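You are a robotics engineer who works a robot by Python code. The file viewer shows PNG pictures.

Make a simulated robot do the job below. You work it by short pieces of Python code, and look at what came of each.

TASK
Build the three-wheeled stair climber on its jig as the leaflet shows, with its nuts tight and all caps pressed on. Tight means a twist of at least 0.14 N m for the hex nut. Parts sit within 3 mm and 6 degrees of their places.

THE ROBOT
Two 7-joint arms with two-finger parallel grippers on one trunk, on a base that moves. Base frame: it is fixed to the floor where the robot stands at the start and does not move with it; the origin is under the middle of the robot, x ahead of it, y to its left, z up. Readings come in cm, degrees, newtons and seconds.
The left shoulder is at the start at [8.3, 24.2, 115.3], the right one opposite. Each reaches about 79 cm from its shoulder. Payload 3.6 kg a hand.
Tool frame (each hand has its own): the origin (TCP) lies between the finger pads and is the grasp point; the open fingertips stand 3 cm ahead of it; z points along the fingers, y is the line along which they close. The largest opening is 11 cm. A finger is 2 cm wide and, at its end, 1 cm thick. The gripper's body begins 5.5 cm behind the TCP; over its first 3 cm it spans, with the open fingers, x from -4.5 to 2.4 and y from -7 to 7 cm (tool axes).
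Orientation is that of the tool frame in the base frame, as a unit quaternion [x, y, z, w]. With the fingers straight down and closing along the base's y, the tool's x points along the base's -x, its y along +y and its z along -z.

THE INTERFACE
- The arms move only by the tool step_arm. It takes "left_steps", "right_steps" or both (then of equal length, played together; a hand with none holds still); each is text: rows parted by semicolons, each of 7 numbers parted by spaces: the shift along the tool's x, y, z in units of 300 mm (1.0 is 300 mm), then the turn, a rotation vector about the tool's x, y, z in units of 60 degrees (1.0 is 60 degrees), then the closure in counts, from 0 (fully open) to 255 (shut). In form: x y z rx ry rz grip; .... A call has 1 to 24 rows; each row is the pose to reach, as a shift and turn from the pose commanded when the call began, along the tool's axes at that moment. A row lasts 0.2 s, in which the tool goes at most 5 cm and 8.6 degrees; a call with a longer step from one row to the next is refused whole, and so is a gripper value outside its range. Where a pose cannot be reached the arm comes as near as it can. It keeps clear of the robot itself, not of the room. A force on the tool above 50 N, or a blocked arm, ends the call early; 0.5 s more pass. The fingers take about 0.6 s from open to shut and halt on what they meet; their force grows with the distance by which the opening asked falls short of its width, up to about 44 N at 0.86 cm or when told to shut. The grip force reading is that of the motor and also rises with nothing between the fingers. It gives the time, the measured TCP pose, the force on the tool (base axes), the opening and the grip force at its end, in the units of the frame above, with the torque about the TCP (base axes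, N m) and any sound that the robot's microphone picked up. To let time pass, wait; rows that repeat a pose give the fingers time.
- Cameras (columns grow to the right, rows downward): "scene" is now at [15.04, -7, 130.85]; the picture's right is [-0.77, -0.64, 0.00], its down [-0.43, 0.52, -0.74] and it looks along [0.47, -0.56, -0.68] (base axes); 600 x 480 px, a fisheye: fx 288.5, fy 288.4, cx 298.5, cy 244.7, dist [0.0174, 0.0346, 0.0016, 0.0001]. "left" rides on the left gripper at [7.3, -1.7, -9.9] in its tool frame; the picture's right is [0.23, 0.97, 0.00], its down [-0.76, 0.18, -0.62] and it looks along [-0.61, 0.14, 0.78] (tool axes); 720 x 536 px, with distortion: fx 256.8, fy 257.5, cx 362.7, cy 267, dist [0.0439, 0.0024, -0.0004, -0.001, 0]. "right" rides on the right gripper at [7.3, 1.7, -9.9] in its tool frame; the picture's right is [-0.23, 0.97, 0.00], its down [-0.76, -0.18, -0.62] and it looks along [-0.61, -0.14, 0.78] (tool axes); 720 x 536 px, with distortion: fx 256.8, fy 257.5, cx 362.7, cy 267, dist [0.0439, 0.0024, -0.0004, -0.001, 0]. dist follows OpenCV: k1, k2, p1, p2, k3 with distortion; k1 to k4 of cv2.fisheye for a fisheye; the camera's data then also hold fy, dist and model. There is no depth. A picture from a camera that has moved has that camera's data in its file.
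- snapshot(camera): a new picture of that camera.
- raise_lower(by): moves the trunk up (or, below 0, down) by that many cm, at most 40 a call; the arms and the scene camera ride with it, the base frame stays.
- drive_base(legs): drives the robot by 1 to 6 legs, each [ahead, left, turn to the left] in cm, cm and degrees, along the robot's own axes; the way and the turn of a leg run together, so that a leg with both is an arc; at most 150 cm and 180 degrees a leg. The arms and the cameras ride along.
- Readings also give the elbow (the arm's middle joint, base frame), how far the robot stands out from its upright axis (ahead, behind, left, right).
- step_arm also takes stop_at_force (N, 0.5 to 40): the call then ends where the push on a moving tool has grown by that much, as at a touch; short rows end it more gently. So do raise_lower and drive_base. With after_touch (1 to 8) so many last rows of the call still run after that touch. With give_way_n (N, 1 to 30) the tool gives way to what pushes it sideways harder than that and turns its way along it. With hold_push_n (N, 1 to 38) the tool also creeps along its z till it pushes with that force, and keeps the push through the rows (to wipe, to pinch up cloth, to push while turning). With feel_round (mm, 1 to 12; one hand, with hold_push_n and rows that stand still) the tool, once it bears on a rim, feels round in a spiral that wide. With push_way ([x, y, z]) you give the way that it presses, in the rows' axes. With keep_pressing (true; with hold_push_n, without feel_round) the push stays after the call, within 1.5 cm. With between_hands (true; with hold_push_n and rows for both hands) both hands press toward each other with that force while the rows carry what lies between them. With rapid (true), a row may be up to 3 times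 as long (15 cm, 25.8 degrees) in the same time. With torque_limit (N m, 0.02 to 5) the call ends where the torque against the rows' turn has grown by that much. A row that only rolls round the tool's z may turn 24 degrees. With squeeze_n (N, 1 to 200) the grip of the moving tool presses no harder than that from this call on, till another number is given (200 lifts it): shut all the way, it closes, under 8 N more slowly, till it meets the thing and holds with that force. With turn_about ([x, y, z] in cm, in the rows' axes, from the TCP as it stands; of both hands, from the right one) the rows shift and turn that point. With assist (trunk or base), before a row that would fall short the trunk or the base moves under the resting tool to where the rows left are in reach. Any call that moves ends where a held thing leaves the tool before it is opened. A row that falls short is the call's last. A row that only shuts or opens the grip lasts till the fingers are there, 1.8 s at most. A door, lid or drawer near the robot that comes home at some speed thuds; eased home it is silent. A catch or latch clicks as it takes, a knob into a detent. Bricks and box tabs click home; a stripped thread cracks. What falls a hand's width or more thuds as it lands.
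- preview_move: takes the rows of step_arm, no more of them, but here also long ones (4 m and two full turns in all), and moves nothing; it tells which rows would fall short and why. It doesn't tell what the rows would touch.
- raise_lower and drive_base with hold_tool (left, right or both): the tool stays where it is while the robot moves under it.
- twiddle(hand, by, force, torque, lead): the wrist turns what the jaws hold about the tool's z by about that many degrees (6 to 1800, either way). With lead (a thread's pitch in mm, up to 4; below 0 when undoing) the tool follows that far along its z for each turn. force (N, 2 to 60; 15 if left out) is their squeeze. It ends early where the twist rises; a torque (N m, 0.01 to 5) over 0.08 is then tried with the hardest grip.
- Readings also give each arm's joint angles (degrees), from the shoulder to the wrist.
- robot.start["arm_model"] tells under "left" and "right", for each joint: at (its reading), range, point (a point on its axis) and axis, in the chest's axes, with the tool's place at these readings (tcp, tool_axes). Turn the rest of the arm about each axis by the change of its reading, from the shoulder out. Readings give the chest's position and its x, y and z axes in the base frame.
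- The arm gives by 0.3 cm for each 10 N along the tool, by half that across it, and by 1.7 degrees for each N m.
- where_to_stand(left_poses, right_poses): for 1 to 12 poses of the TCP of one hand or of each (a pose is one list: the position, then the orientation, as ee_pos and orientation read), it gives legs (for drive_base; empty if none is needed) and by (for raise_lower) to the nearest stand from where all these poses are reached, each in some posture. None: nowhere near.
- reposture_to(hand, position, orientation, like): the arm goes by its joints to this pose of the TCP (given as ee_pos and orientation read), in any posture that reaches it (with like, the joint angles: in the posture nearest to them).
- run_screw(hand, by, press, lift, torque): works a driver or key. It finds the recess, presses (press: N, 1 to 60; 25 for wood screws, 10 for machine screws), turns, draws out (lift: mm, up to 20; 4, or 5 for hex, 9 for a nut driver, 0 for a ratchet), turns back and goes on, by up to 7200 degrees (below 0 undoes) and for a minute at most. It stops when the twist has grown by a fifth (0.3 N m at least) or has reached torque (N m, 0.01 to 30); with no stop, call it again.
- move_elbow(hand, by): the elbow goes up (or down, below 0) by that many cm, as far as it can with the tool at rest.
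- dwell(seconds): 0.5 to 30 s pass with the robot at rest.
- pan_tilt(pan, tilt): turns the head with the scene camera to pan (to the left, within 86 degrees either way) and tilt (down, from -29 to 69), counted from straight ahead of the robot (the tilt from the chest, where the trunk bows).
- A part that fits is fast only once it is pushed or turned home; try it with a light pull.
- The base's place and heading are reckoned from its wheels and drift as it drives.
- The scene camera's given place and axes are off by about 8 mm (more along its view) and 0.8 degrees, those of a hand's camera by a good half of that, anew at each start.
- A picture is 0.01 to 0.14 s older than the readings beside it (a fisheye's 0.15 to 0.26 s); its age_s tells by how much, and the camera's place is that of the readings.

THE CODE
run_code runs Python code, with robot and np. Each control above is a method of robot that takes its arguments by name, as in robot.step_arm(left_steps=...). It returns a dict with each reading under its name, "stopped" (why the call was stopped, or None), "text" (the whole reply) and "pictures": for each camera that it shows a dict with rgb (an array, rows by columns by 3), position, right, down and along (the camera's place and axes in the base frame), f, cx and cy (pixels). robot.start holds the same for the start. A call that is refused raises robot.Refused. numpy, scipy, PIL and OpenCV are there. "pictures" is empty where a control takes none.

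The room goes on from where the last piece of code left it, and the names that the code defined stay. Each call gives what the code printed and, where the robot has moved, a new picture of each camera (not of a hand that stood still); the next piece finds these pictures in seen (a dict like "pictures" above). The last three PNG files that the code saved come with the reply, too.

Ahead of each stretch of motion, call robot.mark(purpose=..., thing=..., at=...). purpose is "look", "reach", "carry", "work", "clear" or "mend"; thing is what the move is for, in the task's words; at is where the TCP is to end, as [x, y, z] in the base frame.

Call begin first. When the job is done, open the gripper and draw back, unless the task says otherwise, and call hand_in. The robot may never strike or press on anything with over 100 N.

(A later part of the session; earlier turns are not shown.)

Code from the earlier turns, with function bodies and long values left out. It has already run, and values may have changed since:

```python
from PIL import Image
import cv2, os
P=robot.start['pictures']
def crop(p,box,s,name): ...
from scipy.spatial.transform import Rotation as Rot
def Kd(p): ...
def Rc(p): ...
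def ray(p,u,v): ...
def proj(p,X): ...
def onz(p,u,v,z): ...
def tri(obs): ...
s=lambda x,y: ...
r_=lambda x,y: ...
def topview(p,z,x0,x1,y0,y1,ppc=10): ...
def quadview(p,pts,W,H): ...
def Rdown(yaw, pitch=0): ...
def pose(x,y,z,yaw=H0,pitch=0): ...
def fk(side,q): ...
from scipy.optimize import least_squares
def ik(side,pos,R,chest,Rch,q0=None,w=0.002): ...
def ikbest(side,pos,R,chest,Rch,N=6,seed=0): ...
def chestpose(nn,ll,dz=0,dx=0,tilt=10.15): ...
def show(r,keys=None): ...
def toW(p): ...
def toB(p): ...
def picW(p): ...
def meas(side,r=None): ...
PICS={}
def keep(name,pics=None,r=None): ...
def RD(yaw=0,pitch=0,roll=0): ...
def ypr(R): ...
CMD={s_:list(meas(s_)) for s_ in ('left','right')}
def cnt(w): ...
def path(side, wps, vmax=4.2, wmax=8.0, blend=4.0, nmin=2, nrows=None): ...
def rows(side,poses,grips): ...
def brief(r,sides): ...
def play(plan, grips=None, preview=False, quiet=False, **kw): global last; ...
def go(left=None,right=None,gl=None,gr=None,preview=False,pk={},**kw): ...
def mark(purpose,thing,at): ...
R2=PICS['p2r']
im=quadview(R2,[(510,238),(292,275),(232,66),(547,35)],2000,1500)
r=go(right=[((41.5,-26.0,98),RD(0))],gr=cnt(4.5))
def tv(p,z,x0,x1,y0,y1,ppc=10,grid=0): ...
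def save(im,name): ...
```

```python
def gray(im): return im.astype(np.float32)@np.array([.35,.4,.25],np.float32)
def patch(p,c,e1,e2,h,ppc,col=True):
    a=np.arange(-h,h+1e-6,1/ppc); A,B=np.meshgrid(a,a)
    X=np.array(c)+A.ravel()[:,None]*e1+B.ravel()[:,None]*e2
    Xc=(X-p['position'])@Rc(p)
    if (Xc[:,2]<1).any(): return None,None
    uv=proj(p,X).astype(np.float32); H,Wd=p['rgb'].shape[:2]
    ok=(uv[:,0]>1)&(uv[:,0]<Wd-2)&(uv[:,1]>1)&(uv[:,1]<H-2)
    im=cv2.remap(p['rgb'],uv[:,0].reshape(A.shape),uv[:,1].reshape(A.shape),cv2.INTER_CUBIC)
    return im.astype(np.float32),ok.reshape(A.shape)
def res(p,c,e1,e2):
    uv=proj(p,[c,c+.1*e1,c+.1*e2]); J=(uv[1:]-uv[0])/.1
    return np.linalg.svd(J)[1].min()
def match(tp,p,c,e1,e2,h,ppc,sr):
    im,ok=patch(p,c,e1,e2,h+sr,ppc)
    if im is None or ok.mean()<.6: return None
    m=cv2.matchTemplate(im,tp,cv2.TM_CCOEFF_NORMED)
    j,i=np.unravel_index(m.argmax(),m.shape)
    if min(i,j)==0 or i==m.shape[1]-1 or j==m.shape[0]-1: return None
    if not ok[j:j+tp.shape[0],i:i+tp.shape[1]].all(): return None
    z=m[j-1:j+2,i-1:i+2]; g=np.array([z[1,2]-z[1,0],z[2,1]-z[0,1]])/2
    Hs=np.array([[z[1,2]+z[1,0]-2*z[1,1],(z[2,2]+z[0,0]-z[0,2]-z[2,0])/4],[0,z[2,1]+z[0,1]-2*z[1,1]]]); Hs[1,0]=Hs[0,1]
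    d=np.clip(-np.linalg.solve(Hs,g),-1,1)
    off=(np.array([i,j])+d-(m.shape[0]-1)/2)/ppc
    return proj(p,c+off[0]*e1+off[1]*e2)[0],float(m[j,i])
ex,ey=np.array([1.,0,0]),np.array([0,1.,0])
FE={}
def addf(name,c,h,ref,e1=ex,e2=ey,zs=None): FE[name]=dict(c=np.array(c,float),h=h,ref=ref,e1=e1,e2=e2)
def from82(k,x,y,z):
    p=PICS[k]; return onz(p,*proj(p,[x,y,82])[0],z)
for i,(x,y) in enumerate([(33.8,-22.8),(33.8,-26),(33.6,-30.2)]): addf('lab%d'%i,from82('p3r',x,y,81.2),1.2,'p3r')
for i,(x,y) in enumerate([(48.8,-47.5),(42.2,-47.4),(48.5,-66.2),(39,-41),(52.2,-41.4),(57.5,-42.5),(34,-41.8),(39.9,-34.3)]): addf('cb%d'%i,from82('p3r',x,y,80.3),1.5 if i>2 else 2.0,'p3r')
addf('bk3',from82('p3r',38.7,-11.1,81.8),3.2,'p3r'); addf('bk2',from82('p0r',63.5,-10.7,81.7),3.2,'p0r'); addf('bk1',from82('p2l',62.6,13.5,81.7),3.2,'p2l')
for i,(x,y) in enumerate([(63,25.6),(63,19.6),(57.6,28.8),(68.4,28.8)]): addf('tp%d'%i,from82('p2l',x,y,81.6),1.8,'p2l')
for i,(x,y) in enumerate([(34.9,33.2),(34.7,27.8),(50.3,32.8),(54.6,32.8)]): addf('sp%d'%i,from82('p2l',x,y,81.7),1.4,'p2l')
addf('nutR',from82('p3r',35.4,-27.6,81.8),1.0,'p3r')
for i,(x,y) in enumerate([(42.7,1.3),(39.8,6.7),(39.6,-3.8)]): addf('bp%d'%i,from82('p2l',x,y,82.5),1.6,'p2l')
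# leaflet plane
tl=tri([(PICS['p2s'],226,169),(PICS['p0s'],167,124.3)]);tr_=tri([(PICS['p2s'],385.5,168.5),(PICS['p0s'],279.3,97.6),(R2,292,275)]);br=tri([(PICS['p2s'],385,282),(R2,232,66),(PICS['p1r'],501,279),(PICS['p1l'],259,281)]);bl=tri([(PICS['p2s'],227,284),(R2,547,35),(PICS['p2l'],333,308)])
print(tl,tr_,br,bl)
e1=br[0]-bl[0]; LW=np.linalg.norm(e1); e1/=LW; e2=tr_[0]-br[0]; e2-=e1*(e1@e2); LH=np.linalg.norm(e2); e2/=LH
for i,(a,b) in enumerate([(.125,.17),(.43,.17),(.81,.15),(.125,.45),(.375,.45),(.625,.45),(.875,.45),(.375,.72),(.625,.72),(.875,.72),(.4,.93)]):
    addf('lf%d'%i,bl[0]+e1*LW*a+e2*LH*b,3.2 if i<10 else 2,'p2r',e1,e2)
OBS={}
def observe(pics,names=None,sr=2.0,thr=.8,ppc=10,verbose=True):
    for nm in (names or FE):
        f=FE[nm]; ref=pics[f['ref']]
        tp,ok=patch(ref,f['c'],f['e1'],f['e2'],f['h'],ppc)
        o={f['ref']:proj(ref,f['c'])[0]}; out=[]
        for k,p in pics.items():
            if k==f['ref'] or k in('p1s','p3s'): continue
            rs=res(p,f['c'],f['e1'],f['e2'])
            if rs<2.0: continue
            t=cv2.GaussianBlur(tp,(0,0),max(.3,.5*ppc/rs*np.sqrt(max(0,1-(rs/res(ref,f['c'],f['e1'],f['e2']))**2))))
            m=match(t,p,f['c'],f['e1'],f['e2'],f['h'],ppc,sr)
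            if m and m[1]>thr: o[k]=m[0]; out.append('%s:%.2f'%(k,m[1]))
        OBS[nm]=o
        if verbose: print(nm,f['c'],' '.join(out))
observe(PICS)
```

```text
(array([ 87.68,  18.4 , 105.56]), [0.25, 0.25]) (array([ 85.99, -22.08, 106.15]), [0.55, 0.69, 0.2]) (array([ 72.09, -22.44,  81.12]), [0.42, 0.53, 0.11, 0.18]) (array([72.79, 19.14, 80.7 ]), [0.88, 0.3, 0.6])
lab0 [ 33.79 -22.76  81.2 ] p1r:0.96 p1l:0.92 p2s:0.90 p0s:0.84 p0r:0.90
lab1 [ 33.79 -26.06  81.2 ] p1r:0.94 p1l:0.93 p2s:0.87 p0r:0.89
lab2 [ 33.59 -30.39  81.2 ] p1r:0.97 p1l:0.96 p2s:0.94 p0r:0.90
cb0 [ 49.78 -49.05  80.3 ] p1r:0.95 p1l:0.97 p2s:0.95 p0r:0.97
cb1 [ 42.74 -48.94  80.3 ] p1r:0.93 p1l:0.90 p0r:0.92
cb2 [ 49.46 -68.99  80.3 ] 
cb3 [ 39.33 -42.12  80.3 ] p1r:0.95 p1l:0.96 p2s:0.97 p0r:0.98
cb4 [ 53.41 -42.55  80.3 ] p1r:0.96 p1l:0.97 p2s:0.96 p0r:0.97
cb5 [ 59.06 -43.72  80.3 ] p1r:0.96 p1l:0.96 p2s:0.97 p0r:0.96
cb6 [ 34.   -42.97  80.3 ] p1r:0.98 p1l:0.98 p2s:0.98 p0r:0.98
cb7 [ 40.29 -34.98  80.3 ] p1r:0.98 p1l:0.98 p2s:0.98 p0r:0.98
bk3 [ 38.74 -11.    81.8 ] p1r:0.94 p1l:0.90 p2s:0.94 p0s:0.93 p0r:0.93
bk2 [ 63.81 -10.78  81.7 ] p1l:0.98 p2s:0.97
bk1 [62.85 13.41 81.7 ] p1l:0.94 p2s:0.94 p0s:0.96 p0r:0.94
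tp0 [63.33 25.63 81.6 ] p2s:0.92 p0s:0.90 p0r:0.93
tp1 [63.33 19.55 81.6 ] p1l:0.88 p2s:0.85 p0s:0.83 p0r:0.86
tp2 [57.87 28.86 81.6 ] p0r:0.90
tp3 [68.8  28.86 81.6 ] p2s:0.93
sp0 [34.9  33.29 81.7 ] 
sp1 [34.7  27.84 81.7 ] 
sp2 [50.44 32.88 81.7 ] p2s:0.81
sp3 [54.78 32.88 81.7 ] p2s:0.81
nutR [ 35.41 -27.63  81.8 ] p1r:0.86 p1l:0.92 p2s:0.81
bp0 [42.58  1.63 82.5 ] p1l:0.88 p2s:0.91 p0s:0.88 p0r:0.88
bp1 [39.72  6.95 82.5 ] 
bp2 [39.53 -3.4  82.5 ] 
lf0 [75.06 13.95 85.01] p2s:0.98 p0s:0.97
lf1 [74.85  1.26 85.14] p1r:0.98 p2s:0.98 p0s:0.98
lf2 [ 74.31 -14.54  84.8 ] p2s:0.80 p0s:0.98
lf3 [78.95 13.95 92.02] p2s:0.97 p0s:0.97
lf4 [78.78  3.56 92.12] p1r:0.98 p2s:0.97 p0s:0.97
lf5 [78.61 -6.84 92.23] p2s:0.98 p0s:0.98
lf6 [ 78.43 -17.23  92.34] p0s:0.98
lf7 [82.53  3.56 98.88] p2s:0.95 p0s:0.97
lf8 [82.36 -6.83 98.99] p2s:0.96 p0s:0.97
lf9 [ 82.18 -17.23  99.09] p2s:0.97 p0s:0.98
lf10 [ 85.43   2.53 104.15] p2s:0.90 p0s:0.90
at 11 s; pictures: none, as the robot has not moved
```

```python
def applyd(p,dm,dp=None,dr=None):
    # dm: mount error (t,rotvec deg) in camera axes; dp: per-picture error in world axes about the TCP/camera; dr: base drift
    R=Rc(p); pos=np.array(p['position'])+R@dm[:3]; R=R@Rot.from_rotvec(np.radians(dm[3:])).as_matrix()
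    if dp is not None:
        c=p['tool'][0] if 'tool' in p else np.array(p['position'])
        Q=Rot.from_rotvec(np.radians(dp[3:])).as_matrix(); pos=c+Q@(pos-c)+dp[:3]; R=Q@R
    if dr is not None:
        Q=Rot.from_euler('z',dr[2],degrees=True).as_matrix(); pos=Q@pos+np.array([dr[0],dr[1],0]); R=Q@R
    q=dict(p); q['position']=pos; q['right'],q['down'],q['along']=R.T; return q
CAMS=['scene','right','left']
MOUNT={c:np.zeros(6) for c in CAMS}; DP={}; DR=np.zeros(3); PT={}
TOOLOBS=[]  # (cam, point in tool frame, uv, sigma_px)
def ba(verbose=True,sp=.08,sr=.1,extra=None):
    global DR
    names=[k for k in OBS if len(OBS[k])>=2]
    pk=sorted({k for nm in names for k in OBS[nm]})
    x0=np.r_[np.concatenate([MOUNT[c] for c in CAMS]),DR,np.concatenate([DP.get(k,np.zeros(6)) for k in pk]),np.concatenate([PT.get(nm,FE[nm]['c']) for nm in names])]
    io=21+6*len(pk)
    byp={k:[(i,OBS[nm][k]) for i,nm in enumerate(names) if k in OBS[nm]] for k in pk}
    def f(x,parts=False):
        X=x[io:].reshape(-1,3); out=[]; D={}
        for j,k in enumerate(pk):
            p=PICS[k]; ci=CAMS.index(p['cam'])
            q=applyd(p,x[6*ci:6*ci+6],x[21+6*j:27+6*j],x[18:21] if k.startswith('p0') else None)
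            idx=[i for i,_ in byp[k]]; uv=np.array([u for _,u in byp[k]])
            e=proj(q,X[idx])-uv; D[k]=e; e=e.ravel()/.3
            out.append(np.sign(e)*np.sqrt(2*4*(np.sqrt(1+e*e/4)-1)))
            s=(sp,sr) if p['cam']!='scene' else (.06,.08)
            out.append(x[21+6*j:24+6*j]/s[0]); out.append(x[24+6*j:27+6*j]/s[1])
        for ci,c in enumerate(CAMS):
            k=1 if c=='scene' else .55
            out.append(x[6*ci:6*ci+3]/(np.array([.45,.45,.8])*k)); out.append(x[6*ci+3:6*ci+6]/(.5*k))
        out.append(x[18:21]/np.array([.7,.7,.7]))
        if extra: out.append(extra(x,names,X))
        return D if parts else np.concatenate(out)
    s=least_squares(f,x0,method='lm'); x=s.x
    C=np.linalg.pinv(s.jac.T@s.jac); sd=np.sqrt(np.diag(C))
    for ci,c in enumerate(CAMS):
        MOUNT[c]=x[6*ci:6*ci+6]
        if verbose: print(c,MOUNT[c],'+-',sd[6*ci:6*ci+6])
    DR=x[18:21]
    for j,k in enumerate(pk): DP[k]=x[21+6*j:27+6*j]
    for i,nm in enumerate(names): PT[nm]=x[io+3*i:io+3*i+3]
    if verbose:
        print('drift',DR,'cost',s.cost,len(s.fun)-len(x)); D=f(x,True)
        for k in pk: print(k,len(D[k]),'rms %.2f max %.2f'%(np.sqrt((D[k]**2).mean()),abs(D[k]).max()),DP[k])
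def cal(k):
    p=PICS[k]; return applyd(p,MOUNT[p['cam']],DP.get(k),DR if k.startswith('p0') else None)
ba()
for nm in PT: print(nm,PT[nm],end='; ')
```

```text
scene [-0.43  0.56 -0.89  0.65 -0.06  0.97] +- [0.17 0.18 0.15 0.14 0.14 0.12]
right [-0.39 -0.05 -0.38 -0.25  0.04  0.03] +- [0.15 0.14 0.13 0.14 0.12 0.11]
left [ 0.01  0.04  0.3   0.31 -0.07 -0.44] +- [0.15 0.14 0.15 0.16 0.14 0.13]
drift [-0.15  0.14  0.25] cost 19.040168756841627 152
p0r 17 rms 0.06 max 0.20 [ 0.02 -0.02  0.01  0.01 -0.02 -0.02]
p0s 17 rms 0.06 max 0.18 [-0.01  0.01  0.01 -0.01 -0.01  0.01]
p1l 16 rms 0.10 max 0.35 [-0.02  0.01 -0.02 -0.04  0.05  0.04]
p1r 14 rms 0.04 max 0.09 [ 0.01  0.02 -0.02 -0.01  0.01  0.02]
p2l 8 rms 0.05 max 0.14 [ 0.03 -0.01  0.01 -0.01 -0.02  0.  ]
p2r 11 rms 0.04 max 0.08 [ 0.01  0.   -0.01  0.03  0.01 -0.02]
p2s 29 rms 0.11 max 0.38 [ 0.01  0.01 -0.01  0.02  0.   -0.02]
p3r 12 rms 0.09 max 0.25 [-0.04 -0.04  0.04  0.01 -0.02  0.04]
lab0 [ 33.51 -23.12  81.64]; lab1 [ 33.52 -26.41  81.61]; lab2 [ 33.32 -30.72  81.63]; cb0 [ 49.74 -49.72  80.33]; cb1 [ 42.58 -49.57  80.34]; cb3 [ 39.13 -42.64  80.35]; cb4 [ 53.42 -43.13  80.34]; cb5 [ 59.12 -44.31  80.38]; cb6 [ 33.74 -43.47  80.38]; cb7 [ 40.08 -35.43  80.39]; bk3 [ 38.49 -11.24  81.93]; bk2 [ 63.91 -10.78  81.93]; bk1 [62.49 13.54 82.03]; tp0 [62.77 25.52 82.02]; tp1 [62.86 19.58 82.  ]; tp2 [57.38 28.65 82.07]; tp3 [68.11 28.73 81.92]; sp2 [49.91 32.43 82.59]; sp3 [54.4  32.59 82.04]; nutR [ 35.11 -27.98  82.23]; bp0 [42.67  1.78 82.87]; lf0 [75.13 13.8  84.89]; lf1 [74.98  1.03 84.96]; lf2 [ 74.42 -14.92  84.58]; lf3 [79.19 13.91 91.92]; lf4 [79.11  3.43 91.96]; lf5 [78.98 -7.12 92.03]; lf6 [ 78.82 -17.68  92.12]; lf7 [83.05  3.49 98.81]; lf8 [82.92 -7.09 98.89]; lf9 [ 82.8  -17.7   98.96]; lf10 [ 86.08   2.48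 104.17];
at 11 s; pictures: none, as the robot has not moved
```

```python
def zoom(p,cx,cy,h,s,gamma=1.0,tick=5,marks=None,hy=None):
    im=p['rgb'] if isinstance(p,dict) else p
    hy=hy or h; cx=int(round(cx)); cy=int(round(cy))
    M=np.float32([[s,0,-(cx-h)*s],[0,s,-(cy-hy)*s]])
    c=cv2.warpAffine(im,M,(2*h*s,2*hy*s),flags=cv2.INTER_CUBIC)
    if gamma!=1: c=(255*(c/255.)**gamma).astype(np.uint8)
    c=np.ascontiguousarray(c)
    for u in range(cx-h,cx+h):
        if u%tick==0:
            x=(u-cx+h)*s; cv2.line(c,(x,0),(x,6),(255,255,0),1)
            if u%(2*tick)==0: cv2.putText(c,str(u),(x-10,17),0,.36,(255,255,0),1)
    for v in range(cy-hy,cy+hy):
        if v%tick==0:
            y=(v-cy+hy)*s; cv2.line(c,(0,y),(6,y),(255,255,0),1)
            if v%(2*tick)==0: cv2.putText(c,str(v),(7,y+4),0,.36,(255,255,0),1)
    for mk in (marks or []):
        pts,col=mk
        for u,v in np.atleast_2d(pts):
            if np.isfinite(u+v) and abs(u)+abs(v)<5000: cv2.circle(c,(int(round((u-cx+h)*s*16)),int(round((v-cy+hy)*s*16))),16,col,-1,cv2.LINE_AA,4)
    return c
save(np.vstack([np.hstack([zoom(PICS['p2r'],272,258,30,8,.6),zoom(PICS['p1r'],485,215,30,8,.6)]),np.hstack([zoom(PICS['p3r'],322,248,30,8,.6),zoom(PICS['p3r'],422,228,30,8,.6)])]),'a.png')
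save(np.vstack([np.hstack([zoom(PICS['p2l'],245,208,30,8,.6),zoom(PICS['p2l'],466,258,30,8,.6)]),np.hstack([zoom(PICS['p0l'],245,208,30,8,.6),zoom(PICS['p0l'],466,258,30,8,.6)])]),'b.png')
# nominal mounts
NOM={}
for c in ('right','left'):
    ts=[];Rs=[]
    for k,p in PICS.items():
        if p['cam']==c:
            tp,tR=p['tool']; ts.append(tR.inv().apply(p['position']-tp)); Rs.append(tR.inv()*Rot.from_matrix(Rc(p)))
    print(c,np.array(ts)); NOM[c]=(np.mean(ts,0),Rot.concatenate(Rs).mean()); print(np.array2string(NOM[c][1].as_matrix().T,precision=4))
```

```text
right [[ 7.39  1.92 -9.8 ]
 [ 7.38  1.87 -9.9 ]
 [ 7.4   1.82 -9.91]
 [ 7.44  1.74 -9.92]]
[[-0.2269  0.9739  0.0009]
 [-0.7613 -0.1768 -0.6238]
 [-0.6073 -0.1423  0.7816]]
left [[ 7.22 -1.76 -9.94]
 [ 7.26 -1.64 -9.84]
 [ 7.4  -1.72 -9.74]]
[[ 0.2271  0.9739 -0.0007]
 [-0.7614  0.177  -0.6237]
 [-0.6073  0.1422  0.7817]]
at 11 s; pictures: a.png, b.png
```

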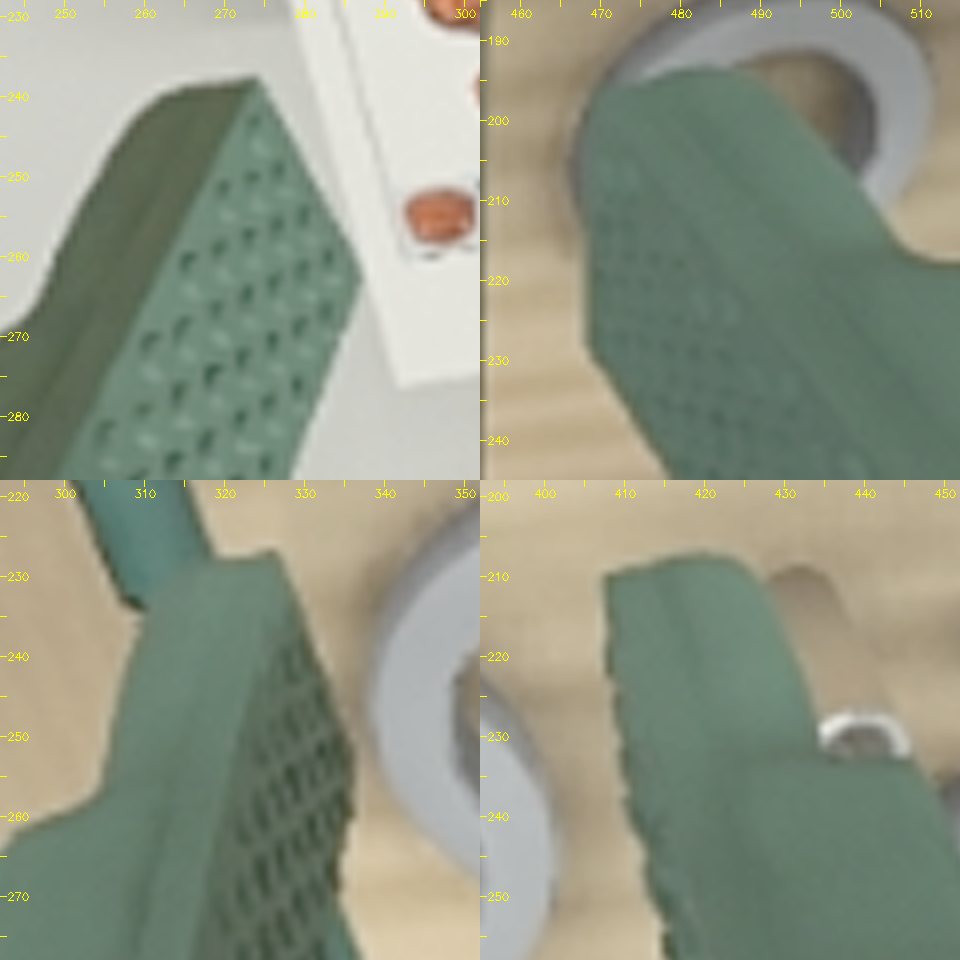

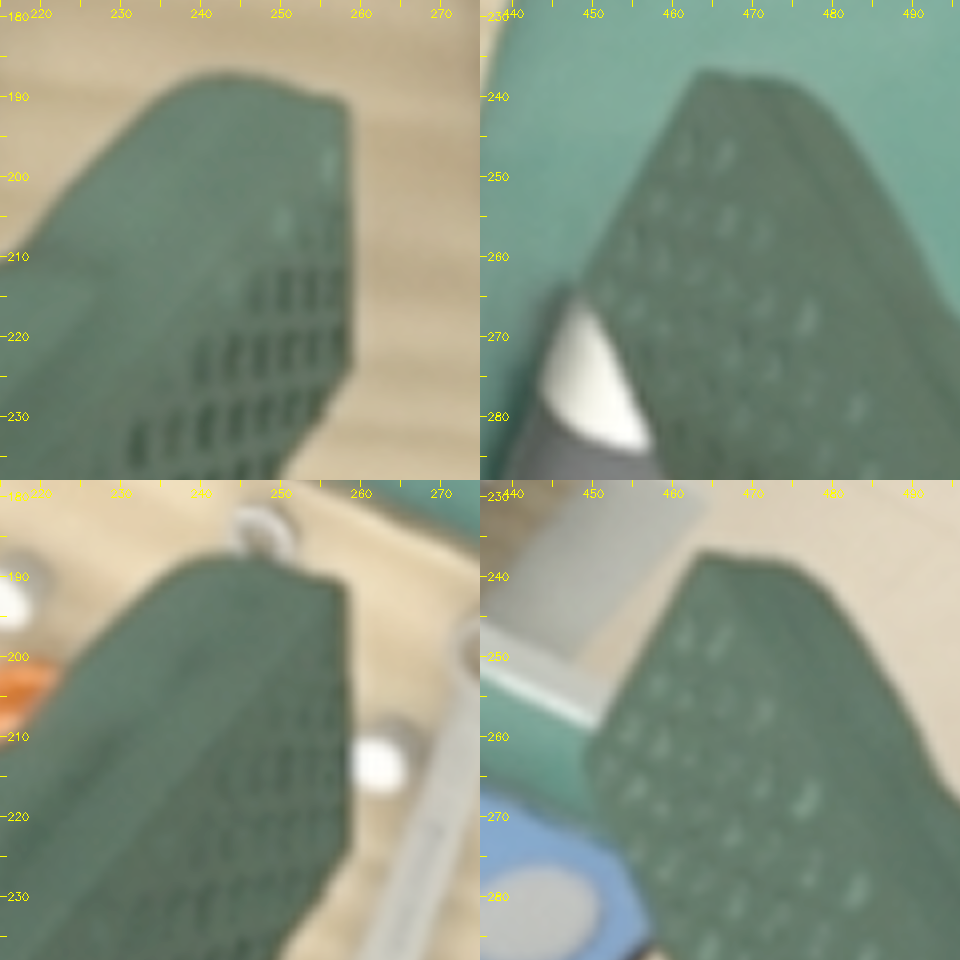

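```python
for c,sg in (('right',1),('left',-1)):
    az=np.radians(13.11)*sg
    NOM[c]=(np.array([7.305,1.70*sg,-9.9]),NOM[c][1])
def toolcam(c,dm=None):
    p=PICS['p1'+c[0]]; q={k:p[k] for k in ('f','fy','cx','cy','dist','model')}
    q['position']=NOM[c][0]; q['right'],q['down'],q['along']=NOM[c][1].as_matrix().T
    return applyd(q,MOUNT[c] if dm is None else dm)
TIP=[('right',1,-11.0,274.3,237.4),('right',-1,-11.0,287.2,262.5),('right',1,11.0,468.0,196.5),('right',-1,11.0,468,228.5),('right',1,-4.47,326.4,226.6),('right',-1,-4.47,336.7,253),('right',1,4.47,407.4,210),
     ('left',1,-11.0,258.5,190.7),('left',-1,-11.0,259,224.3),('left',1,11.0,463,236.4),('left',-1,11.0,448.7,262)]
for c,sx,w,u,v in TIP: print(c,sx,w,proj(toolcam(c),[sx,w/2,3])[0]-[u,v])
save(np.vstack([np.hstack([zoom(PICS['p2r'],u,v,18,8,.6) for u,v in [(190,378),(263,367),(463,340),(564,328)]]),np.hstack([zoom(PICS['p2l'],u,v,18,8,.6) for u,v in [(147,329),(264,343),(492,378),(576,391)]])]),'a.png')
for k,p in PICS.items():
    if p['cam']!='scene':
        Rt=Rot.from_matrix(Rc(p))*NOM[p['cam']][1].inv(); print(k,p['position']-Rt.apply(NOM[p['cam']][0]),p['tool'][0],ypr(Rt),ypr(p['tool'][1]))
```

```text
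right 1 -11.0 [ 0.63 -4.09]
right -1 -11.0 [ 1.5  -2.89]
right 1 11.0 [-1.21 -3.97]
right -1 11.0 [-2.11 -3.4 ]
right 1 -4.47 [ 1.32 -4.23]
right -1 -4.47 [ 1.   -2.83]
right 1 4.47 [-2.33 -4.04]
left 1 -11.0 [ 2.87 -1.81]
left -1 -11.0 [ 2.78 -0.89]
left 1 11.0 [-1.53 -2.84]
left -1 11.0 [-2.52 -0.91]
p1r [ 32.53 -46.46 117.27] [ 32.64 -46.67 117.38] [-0.12  0.3  -0.32] [-0.04  0.38 -0.3 ]
p1l [ 34.14  -6.09 117.28] [ 34.05  -6.02 117.24] [-0.18  0.02 -0.  ] [-0.16 -0.    0.  ]
p2r [ 52.04 -12.69 107.02] [ 52.13 -12.83 107.07] [13.92 51.76 -0.19] [13.87 51.69 -0.06]
p2l [ 42.09  23.81 106.07] [ 42.04  23.75 106.13] [-10.06   0.02  -0.19] [-10.03   0.05  -0.22]
p3r [ 41.37 -25.74  97.8 ] [ 41.48 -25.85  97.8 ] [0.19 0.36 0.13] [0.18 0.44 0.16]
p0r [ 24.45   1.59 117.34] [ 24.58   1.55 117.31] [12.86  0.32 -0.31] [12.82  0.23 -0.46]
p0l [ 17.04  41.18 117.3 ] [ 17.13  41.22 117.46] [12.75  0.01 -0.03] [12.7 -0.   0. ]
at 11 s; pictures: a.png
```

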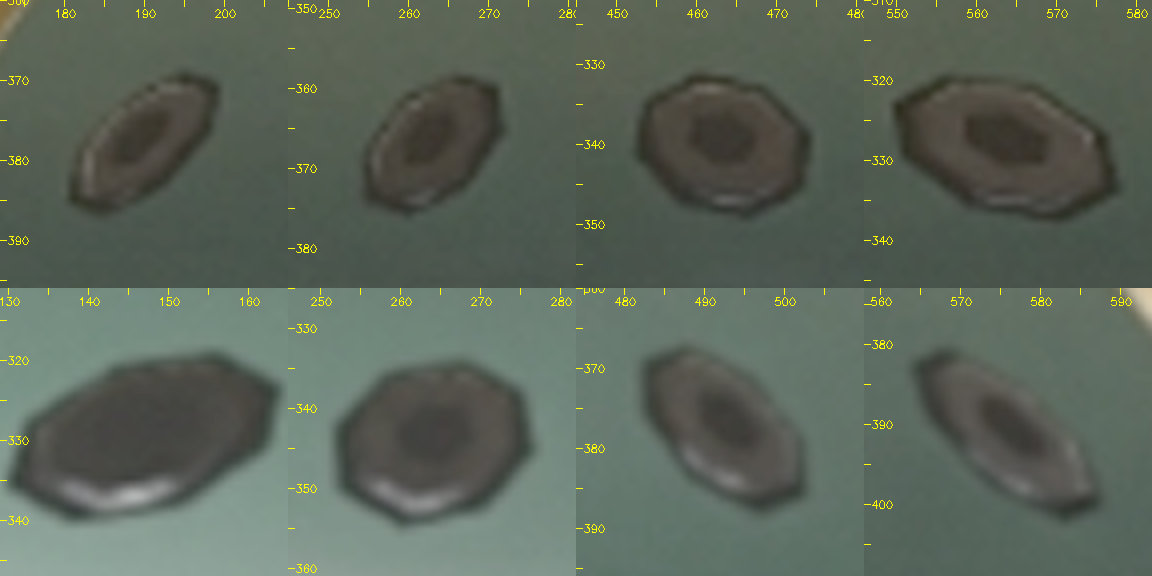

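```python
SCR=[('right',-1,1,189.8,377.3),('right',-1,0,262.7,366.7),('right',1,0,463.2,339.1),('right',1,1,563.8,327.5),('left',-1,1,146.8,328.5),('left',-1,0,264,343.3),('left',1,0,493.2,377.4),('left',1,1,576.5,390.5)]
GP=np.array([1.,3.,0.,2.4,-6.5,2.5,4.8])
def ba(verbose=True,sp=.05,sr=.07,spx=.15,extra=None):
    global DR,GP
    names=[k for k in OBS if len(OBS[k])>=2]
    pk=sorted({k for nm in names for k in OBS[nm]})
    x0=np.r_[np.concatenate([MOUNT[c] for c in CAMS]),DR,np.concatenate([DP.get(k,np.zeros(6)) for k in pk]),np.concatenate([PT.get(nm,FE[nm]['c']) for nm in names]),GP]
    io=21+6*len(pk)
    byp={k:([i for i,nm in enumerate(names) if k in OBS[nm]],np.array([OBS[nm][k] for nm in names if k in OBS[nm]])) for k in pk}
    def f(x,parts=False):
        X=x[io:-7].reshape(-1,3); g=x[-7:]; out=[]; D={}
        for j,k in enumerate(pk):
            p=PICS[k]; ci=CAMS.index(p['cam'])
            q=applyd(p,x[6*ci:6*ci+6],x[21+6*j:27+6*j],x[18:21] if k.startswith('p0') else None)
            idx,uv=byp[k]
            e=proj(q,X[idx])-uv; D[k]=e; e=e.ravel()/spx
            out.append(np.sign(e)*np.sqrt(2*4*(np.sqrt(1+e*e/4)-1)))
            out.append(x[21+6*j:24+6*j]/sp); out.append(x[24+6*j:27+6*j]/sr)
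        for ci,c in enumerate(CAMS):
            k=1 if c=='scene' else .55
            out.append(x[6*ci:6*ci+3]/(np.array([.45,.45,.8])*k)); out.append(x[6*ci+3:6*ci+6]/(.5*k))
            if c!='scene':
                q=toolcam(c,x[6*ci:6*ci+6])
                T=[t for t in TIP if t[0]==c]; e=proj(q,[[sx*g[0],w/2+np.sign(w)*g[2],g[1]] for _,sx,w,u,v in T])-np.array([t[3:] for t in T]); D['tip'+c]=e; out.append(e.ravel()/.5)
                T=[t for t in SCR if t[0]==c]; e=proj(q,[[g[3],sy*g[5+i],g[4]] for _,sy,i,u,v in T])-np.array([t[3:] for t in T]); D['scr'+c]=e; out.append(e.ravel()/.4)
        out.append(x[18:21]/np.array([.7,.7,.7])); out.append((g[:4]-[1,3,0,2.45])/np.array([.15,.1,.15,.15]))
        if extra: out.append(extra(x,names,X))
        return D if parts else np.concatenate(out)
    s=least_squares(f,x0,method='lm'); x=s.x
    C=np.linalg.pinv(s.jac.T@s.jac); sd=np.sqrt(np.diag(C))
    for ci,c in enumerate(CAMS):
        MOUNT[c]=x[6*ci:6*ci+6]
        if verbose: print(c,MOUNT[c],'+-',sd[6*ci:6*ci+6])
    DR=x[18:21]; GP=x[-7:]
    for j,k in enumerate(pk): DP[k]=x[21+6*j:27+6*j]
    for i,nm in enumerate(names): PT[nm]=x[io+3*i:io+3*i+3]
    if verbose:
        print('drift',DR,'GP',GP,'+-',sd[-7:],'cost',s.cost,len(s.fun)-len(x)); D=f(x,True)
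        for k in D: print(k,len(D[k]),'rms %.2f max %.2f'%(np.sqrt((D[k]**2).mean()),abs(D[k]).max()),DP.get(k,''))
ba()
for nm in PT: print(nm,PT[nm],end='; ')
```

```text
scene [-0.45  0.72 -0.93  0.65  0.01  0.95] +- [0.08 0.11 0.08 0.1  0.08 0.07]
right [-0.4  -0.22 -0.43 -0.25  0.02  0.03] +- [0.02 0.05 0.07 0.1  0.06 0.05]
left [ 0.04 -0.02  0.37  0.43 -0.15 -0.49] +- [0.02 0.05 0.06 0.1  0.06 0.05]
drift [-0.11  0.15  0.25] GP [ 0.96  2.96  0.09  2.34 -6.46  2.53  4.61] +- [0.01 0.07 0.02 0.04 0.07 0.02 0.04] cost 54.78846091919995 187
p0r 17 rms 0.06 max 0.19 [ 0.03 -0.01 -0.02  0.01  0.   -0.02]
p0s 17 rms 0.05 max 0.14 [-0.03  0.01  0.01 -0.03 -0.01 -0.01]
p1l 16 rms 0.10 max 0.41 [-0.05  0.02 -0.    0.02  0.05  0.01]
p1r 14 rms 0.05 max 0.11 [ 0.04  0.03 -0.03 -0.04  0.01  0.  ]
p2l 8 rms 0.05 max 0.12 [ 0.    0.    0.01  0.01 -0.02 -0.03]
p2r 11 rms 0.03 max 0.06 [-0.01 -0.01  0.01  0.02 -0.01 -0.02]
p2s 29 rms 0.11 max 0.39 [ 0.03  0.01 -0.01  0.04  0.01 -0.  ]
p3r 12 rms 0.08 max 0.23 [-0.01 -0.06  0.03  0.   -0.04  0.03]
tipright 7 rms 0.38 max 0.87 
scrright 4 rms 0.19 max 0.26 
tipleft 4 rms 0.35 max 0.82 
scrleft 4 rms 0.27 max 0.61 
lab0 [ 33.39 -23.14  81.56]; lab1 [ 33.39 -26.42  81.53]; lab2 [ 33.19 -30.73  81.56]; cb0 [ 49.6  -49.74  80.26]; cb1 [ 42.44 -49.58  80.28]; cb3 [ 38.99 -42.66  80.29]; cb4 [ 53.28 -43.15  80.27]; cb5 [ 58.98 -44.34  80.3 ]; cb6 [ 33.6  -43.48  80.32]; cb7 [ 39.95 -35.44  80.32]; bk3 [ 38.37 -11.26  81.84]; bk2 [ 63.74 -10.8   81.87]; bk1 [62.4  13.52 81.88]; tp0 [62.68 25.5  81.87]; tp1 [62.78 19.55 81.85]; tp2 [57.28 28.63 81.94]; tp3 [68.02 28.7  81.76]; sp2 [49.85 32.43 82.4 ]; sp3 [54.33 32.59 81.87]; nutR [ 34.98 -27.99  82.16]; bp0 [42.56  1.76 82.75]; lf0 [75.05 13.77 84.76]; lf1 [74.86  1.   84.84]; lf2 [ 74.26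 -14.94  84.5 ]; lf3 [79.11 13.88 91.78]; lf4 [79.    3.4  91.84]; lf5 [78.86 -7.15 91.92]; lf6 [ 78.66 -17.69  92.01]; lf7 [82.97  3.46 98.68]; lf8 [82.82 -7.12 98.76]; lf9 [ 82.69 -17.72  98.84]; lf10 [ 86.     2.45 104.03];
at 11 s; pictures: none, as the robot has not moved
```

```python
def circ(c,r,N=48,a0=0,a1=360):
    a=np.radians(np.linspace(a0,a1,N,endpoint=(a1-a0)<360)); return np.array(c)+r*np.c_[np.cos(a),np.sin(a),0*a]
def lookat(p,X,h,ppc=60,gamma=1.,marks=None,hy=None,ticks=True):
    # virtual upright pinhole view centred on X; h = half width in cm at X
    X=np.array(X,float); hy=hy or h; o=np.array(p['position']); d=X-o; D=np.linalg.norm(d); d/=D
    a=np.cross(d,[0,0,1]); 
    if np.linalg.norm(a)<.05: a=np.array([0,-1.,0])-d*(-d[1])
    a/=np.linalg.norm(a); b=np.cross(d,a)
    U,V=np.meshgrid((np.arange(int(2*h*ppc))/ppc-h),(np.arange(int(2*hy*ppc))/ppc-hy))
    uv=proj(p,X+U.ravel()[:,None]*a+V.ravel()[:,None]*b).astype(np.float32)
    im=cv2.remap(p['rgb'],uv[:,0].reshape(U.shape),uv[:,1].reshape(U.shape),cv2.INTER_CUBIC)
    if gamma!=1: im=(255*(im/255.)**gamma).astype(np.uint8)
    im=np.ascontiguousarray(im)
    for pts,col in (marks or []):
        q=np.atleast_2d(pts)-o; s=D/(q@d)
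        for x,y in zip((q@a*s+h)*ppc,(q@b*s+hy)*ppc): cv2.circle(im,(int(x*16),int(y*16)),14,col,-1,cv2.LINE_AA,4)
    return im
def tiles(ims,nc=3):
    H=max(i.shape[0] for i in ims); Wd=max(i.shape[1] for i in ims)
    ims=[np.pad(i,((0,H-i.shape[0]+2),(0,Wd-i.shape[1]+2),(0,0))) for i in ims]
    while len(ims)%nc: ims.append(np.zeros_like(ims[0]))
    return np.vstack([np.hstack(ims[i:i+nc]) for i in range(0,len(ims),nc)])
from scipy.ndimage import map_coordinates
def edges(p,X,Xo,sr,sign=0,chan=None):
    # X points on the curve, Xo points slightly outside; search +-sr px along the normal
    uv=proj(p,X); uo=proj(p,Xo)
    t=np.gradient(uv,axis=0); nn=np.c_[t[:,1],-t[:,0]]; nn/=np.linalg.norm(nn,axis=1)[:,None]+1e-9
    nn*=np.sign(((uo-uv)*nn).sum(1))[:,None]
    s=np.arange(-sr-.5,sr+.51,.25); Q=uv[:,None,:]+s[None,:,None]*nn[:,None,:]
    im=p['rgb'].astype(np.float32)
    pr=np.stack([cv2.remap(im[...,c],Q[...,0].astype(np.float32),Q[...,1].astype(np.float32),cv2.INTER_CUBIC) for c in range(3)],-1)
    g=pr[:,4:]-pr[:,:-4]; sm=s[2:-2]
    if chan is not None: g=g@np.array(chan,float)*(sign or 1)
    elif sign: g=g.mean(-1)*sign
    else: g=np.linalg.norm(g,axis=-1)/1.7
    j=np.clip(g.argmax(1),1,g.shape[1]-2); i=np.arange(len(j)); a,b,c=g[i,j-1],g[i,j],g[i,j+1]
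    off=sm[j]+.25*np.clip((a-c)/(2*(a+c-2*b)-1e-9),-1,1)
    H,Wd=im.shape[:2]; ok=(g.argmax(1)>0)&(g.argmax(1)<g.shape[1]-1)&(b>6)&(uv[:,0]>3)&(uv[:,0]<Wd-4)&(uv[:,1]>3)&(uv[:,1]<H-4)
    return uv+off[:,None]*nn,nn,ok,b
def fitc(pics,c,rings,fixz=False,fixr=False,srs=(3,2,1.25),N=60,verbose=True,fixdz=True):
    # rings: dicts r,dz,sign,(arc),(chan),(only); all coaxial and upright
    c=np.array(c,float); rs=np.array([g['r'] for g in rings],float); dz=np.array([g.get('dz',0) for g in rings],float)
    for sr in srs:
        E=[]
        for pi,p in enumerate(pics):
            for gi,g in enumerate(rings):
                if 'only' in g and pi not in g['only']: continue
                arc=g.get('arc',(0,360))
                if isinstance(arc[0],str):
                    d=p['position']-c; az=np.degrees(np.arctan2(d[1],d[0]))+(0 if arc[0]=='near' else 180); arc=(az-arc[1],az+arc[1])
                cc=c+[0,0,dz[gi]]; U=circ((0,0,0),1,N,*arc)
                e,nn,ok,b=edges(p,cc+U*rs[gi],cc+U*(rs[gi]+.05),sr,g.get('sign',0),g.get('chan'))
                if ok.sum()>3: E.append((p,gi,U[ok],e[ok],nn[ok],pi))
        fr=[i for i,g in enumerate(rings) if not (fixr or g.get('fix'))]; fz=[i for i,g in enumerate(rings) if g.get('freez')]
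        def un(x):
            cc=np.array([x[0],x[1],c[2] if fixz else x[2]]); r_=rs.copy(); r_[fr]=x[3:3+len(fr)]; d_=dz.copy(); d_[fz]=x[3+len(fr):]; return cc,r_,d_
        def f(x,parts=False):
            cc,r_,d_=un(x); o=[((proj(p,cc+[0,0,d_[gi]]+U*r_[gi])-e)*nn).sum(1) for p,gi,U,e,nn,pi in E]
            return o if parts else np.r_[np.concatenate(o),1e-3*(x[2]-c[2])]
        s=least_squares(f,np.r_[c,rs[fr],dz[fz]],loss='cauchy',f_scale=.3); c,rs,dz=un(s.x)
    if verbose: print('c',c,'r',rs,'dz',dz,'med',np.array([np.median(abs(o)) for o in f(s.x,True)]),'n',[len(o) for o in f(s.x,True)])
    return c,rs,dz
C={k:cal(k) for k in PICS}
X,e=tri([(C['p3r'],364,186),(C['p1r'],510.7,160),(C['p1l'],217,150),(C['p2s'],443,366)]); print(X,e)
ks=['p3r','p1r','p1l','p0r']
c,rs,dz=fitc([C[k] for k in ks],X,[dict(r=.5,sign=1)])
save(tiles([lookat(C[k],c-[0,0,2],3,70,marks=[(circ(c,rs[0],16),(255,0,0))]) for k in ks+['p2s','p0s']]),'a.png')
J=np.array([42.5,1.7,83])
save(tiles([lookat(C[k],J+[0,0,2],10,22) for k in ['p2l','p0r','p1l','p2s','p0l','p3r']]),'b.png')
```

```text
[ 42.04 -26.18  86.1 ] [0.05, 0.04, 0.13, 0.14]
c [ 42.01 -26.28  86.26] r [0.61] dz [0.] med [0.18 0.09 0.25 0.11] n [60, 60, 60, 60]
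at 11 s; pictures: a.png, b.png
```

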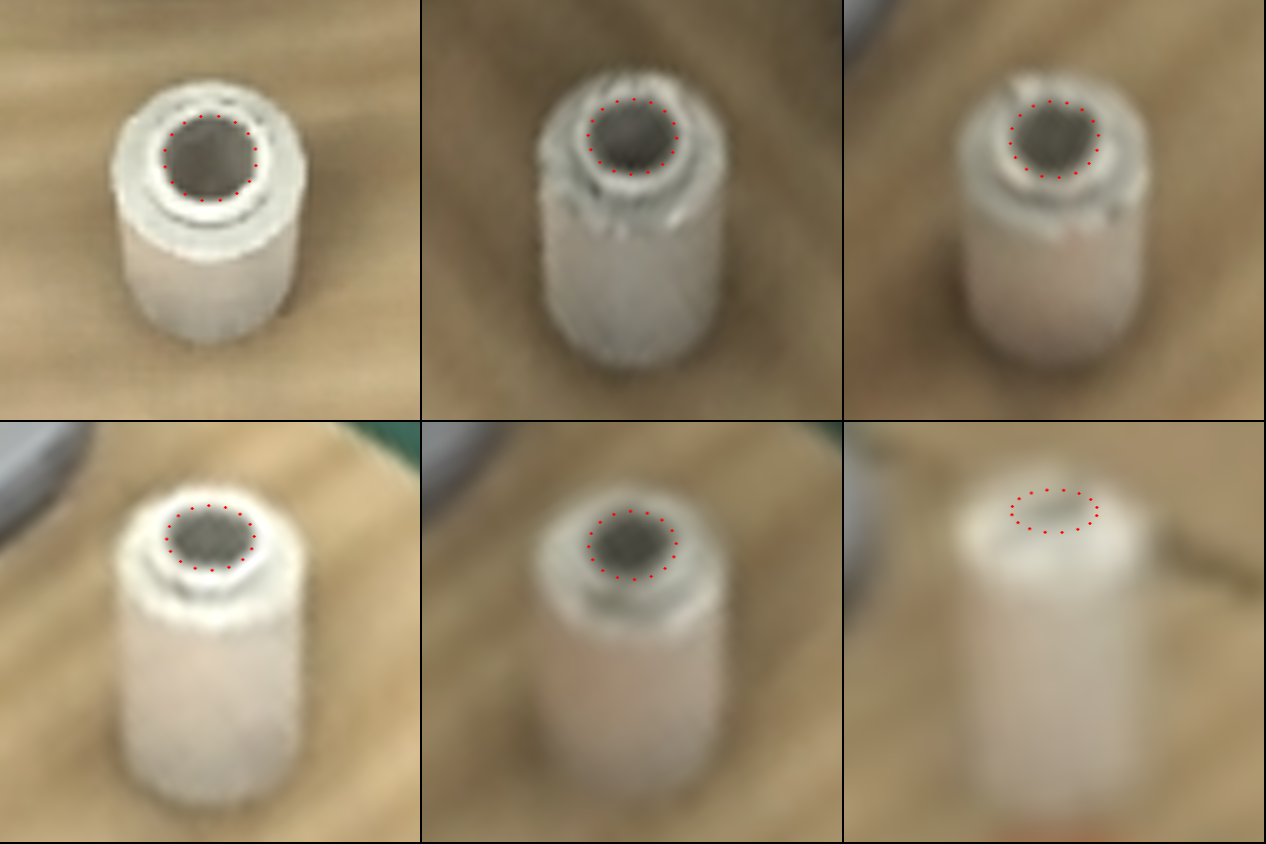

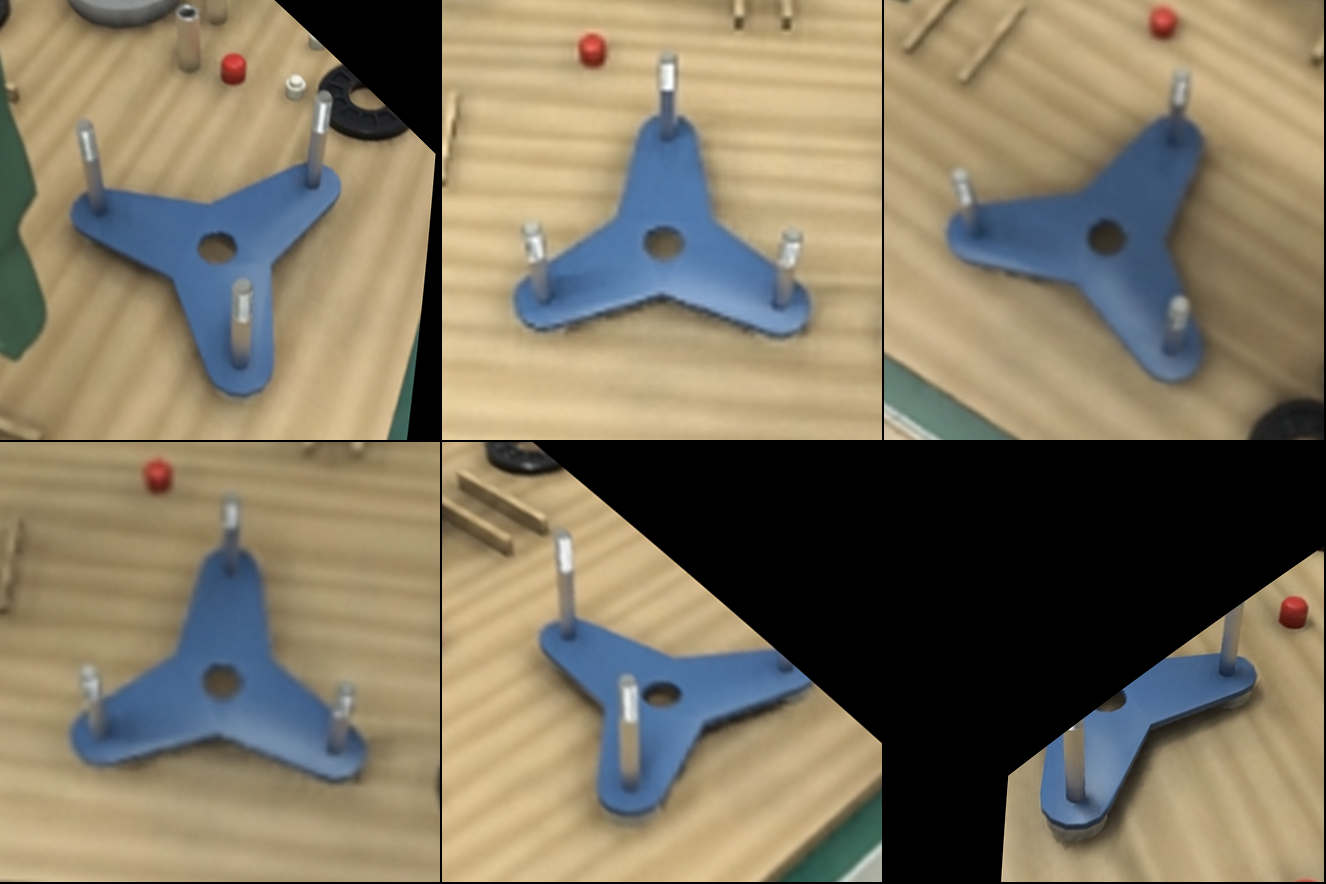

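```python
def sil(p,xy,r,zs,sg):
    d=np.array(xy)-p['position'][:2]; D=np.linalg.norm(d); d/=D; t=np.array([-d[1],d[0]])*sg
    s=min(r/D,.99); q=np.array(xy)+r*(-d*s+t*np.sqrt(1-s*s))
    X=np.c_[np.tile(q,(len(zs),1)),zs]; return X,X+np.r_[t*.05,0]
def fitcyl(pics,xy,r,z0,z1,srs=(2.5,1.75,1.25),chan=None,fixr=False,verbose=True,prior=1e-3):
    xy=np.array(xy[:2],float); xy0=xy.copy(); zs=np.linspace(z0,z1,20)
    for sr in srs:
        E=[]
        for p in pics:
            for sg in (1,-1):
                X,Xo=sil(p,xy,r,zs,sg); e,nn,ok,b=edges(p,X,Xo,sr,0,chan)
                if ok.sum()>3: E.append((p,sg,zs[ok],e[ok],nn[ok]))
        def f(x,parts=False):
            o=[((proj(p,sil(p,x[:2],r if fixr else x[2],z,sg)[0])-e)*nn).sum(1) for p,sg,z,e,nn in E]
            return o if parts else np.r_[np.concatenate(o),prior*(x[:2]-xy0),1e-3*(x[2]-r)]
        s=least_squares(f,np.r_[xy,r],loss='cauchy',f_scale=.3); xy=s.x[:2]; r=r if fixr else s.x[2]
    if verbose: print('cyl',xy,'r %.3f'%r,'res',np.array([np.median(o) for o in f(s.x,True)]))
    return xy,r
ks=['p2l','p0r','p1l','p2s','p0l']
Ps=[C[k] for k in ks]
J,rs,_=fitc(Ps,[42.45,1.75,83],[dict(r=.85,chan=(-1,0,1))])
ST={}
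for nm,a in (('F',-1.3),('L',118.7),('R',238.7)):
    xy=J[:2]+6.4*np.array([np.cos(np.radians(a)),np.sin(np.radians(a))])
    xy,rr=fitcyl(Ps+([C['p3r']] if nm!='L' else []),xy,.4,83.6,87,srs=(2,1.5,1.25)); ST[nm]=xy
    print(nm,xy-J[:2],np.linalg.norm(xy-J[:2]),np.degrees(np.arctan2(*(xy-J[:2])[::-1])))
print(np.mean(list(ST.values()),0))
save(tiles([lookat(C[k],np.r_[ST[nm],87.5],1.5,70,hy=2.5,marks=[(circ(np.r_[ST[nm],z],.4,10),col) for z,col in ((89,(255,0,0)),(87,(0,255,0)))]) for nm in ST for k in ks+['p0s']],6),'a.png')
xy,rr=fitcyl([C[k] for k in ['p3r','p1r','p1l','p0r']],[42,-26.28],1.25,82.5,85.5)
```

```text
c [42.57  1.62 82.81] r [0.84] dz [0.] med [0.66 0.24 0.15 0.14 0.24] n [37, 60, 60, 60, 60]
cyl [48.8   1.51] r 0.364 res [-0.7   0.24  0.09  0.27  0.08 -0.01  0.31 -0.11  0.05 -0.28 -0.87  0.06]
F [ 6.23 -0.11] 6.232758341594728 -1.019020405896375
cyl [39.47  7.22] r 0.393 res [ 0.65 -0.22  0.24  0.73  0.24 -0.08 -0.06]
L [-3.1   5.61] 6.405881245729438 118.95438009305423
cyl [39.39 -3.66] r 0.397 res [-0.9   0.94  0.38 -0.03 -0.22 -0.01  0.05 -0.03 -0.01  0.01]
R [-3.18 -5.28] 6.164508338822583 -121.04850959932254
[42.56  1.69]
cyl [ 42.01 -26.27] r 1.285 res [-0.05 -0.04  0.04 -0.02 -0.02  0.03  0.18 -0.06]
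at 11 s; pictures: a.png
```

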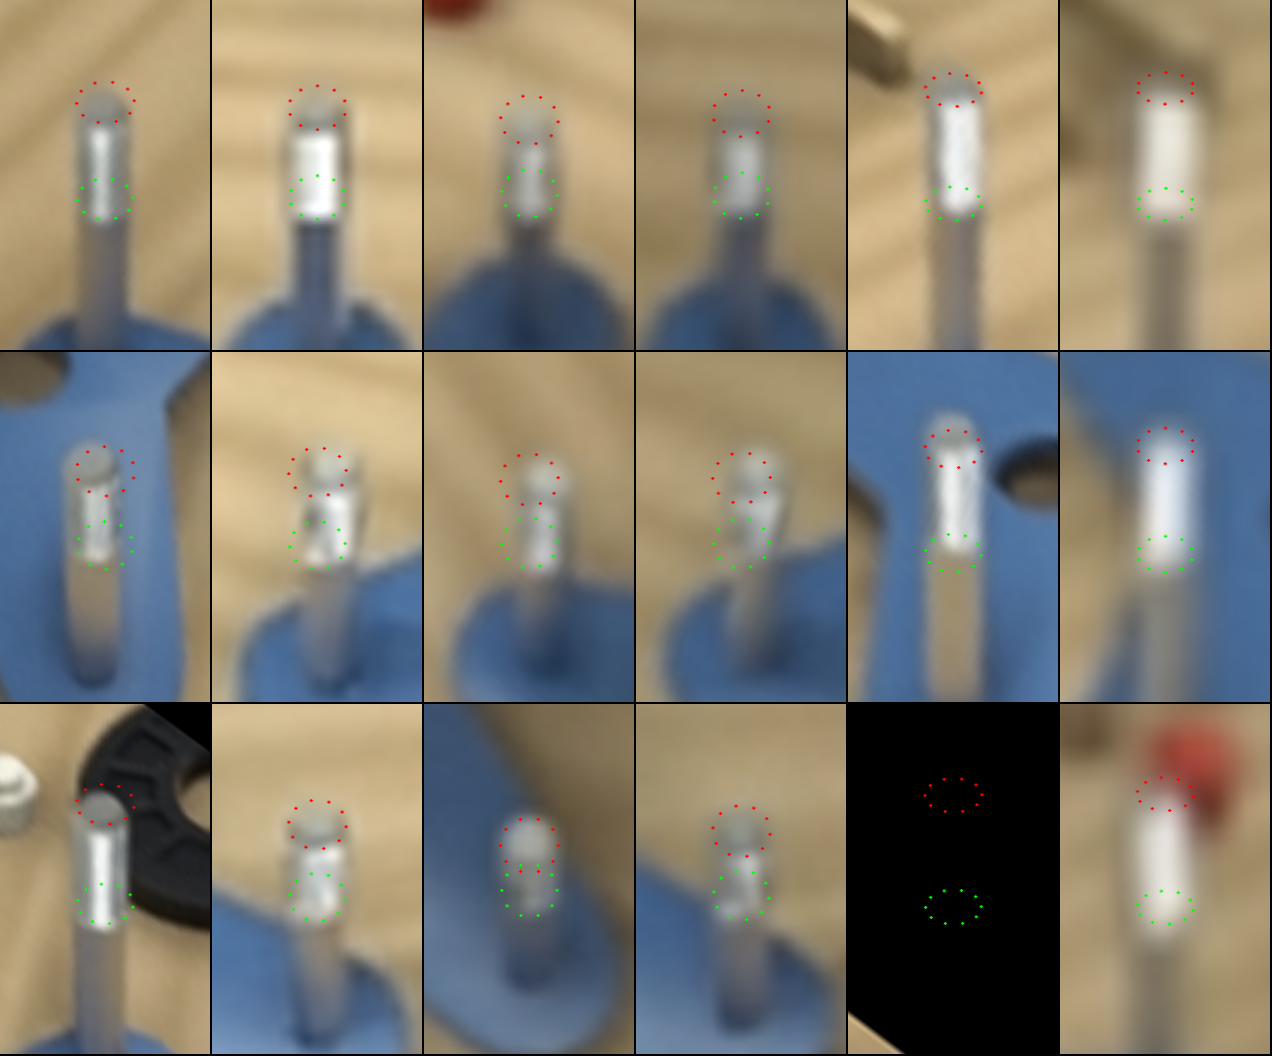

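```python
def camtool(p):
    Rt=Rot.from_matrix(Rc(p))*NOM[p['cam']][1].inv(); return np.array(p['position'])-Rt.apply(NOM[p['cam']][0]),Rt
NP=[3]
def snap(side,sync=True,verbose=True):
    r=robot.snapshot(camera=side); NP[0]+=1; k='q%d%s'%(NP[0],side[0])
    q=picW(r['pictures'][side]); q['cam']=side
    if side!='scene':
        q['tool']=camtool(q)
        if verbose: print(k,'tool',q['tool'][0],ypr(q['tool'][1]),'vs cmd',q['tool'][0]-CMD[side][0],ypr(q['tool'][1])-ypr(CMD[side][1]))
        if sync: CMD[side]=[q['tool'][0].copy(),q['tool'][1]]
    PICS[k]=q; C[k]=cal(k); return k
def grip(side,w=None,force=None,n=1,**kw):
    g=255 if w is None else cnt(w)
    if force: kw['squeeze_n']=force
    return play({side:[tuple(CMD[side])]*n},{side:g},**kw)
def goS(side,wps,g=None,**kw):
    return go(**{side:wps,('gl' if side=='left' else 'gr'):g},**kw)
J=np.array([42.57,1.62,82.82]); JA=-1.05
ST={nm:J[:2]+6.2*np.array([np.cos(np.radians(JA+a)),np.sin(np.radians(JA+a))]) for nm,a in (('F',0),('L',120),('R',240))}
tp,tR=camtool(PICS['p3r']); CMD['right']=[tp+DP['p3r'][:3],tR]
mark("reach","centre hub",(42.01,-26.27,87.0))
r=goS('right',[((42.01,-26.27,92),RD(0)),((42.01,-26.27,87.0),RD(0))],pk=dict(vmax=3))
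k=snap('right')
c,rs,_=fitc([C[k]],[42.01,-26.27,86.26],[dict(r=.61,sign=1)],fixz=True,srs=(4,2,1.25))
print(c-CMD['right'][0])
save(zoom(C[k],370,240,70,6,marks=[(proj(C[k],circ(c,.61)),(255,0,0))]),'a.png')
```

```text
R t=12.1 pos [ 42.11 -26.47  87.06] ypr [ 0.18 -0.01  0.11] err [ 0.1  -0.2   0.06] F [-0.28  0.35 -0.3 ] T [-0.03  0.   -0.02] open 4.47 gf 0.1
  ! None ["right joints allow a turn about the tool's z of: [100.0, -250.0]"]
q4r tool [ 42.1  -26.53  86.98] [ 0.29 -0.05  0.19] vs cmd [ 0.09 -0.26 -0.02] [ 0.29 -0.05  0.19]
c [ 41.96 -26.38  86.26] r [0.61] dz [0.] med [0.13] n [50]
[-0.14  0.15 -0.72]
at 12 s; pictures: scene, right, a.png
```

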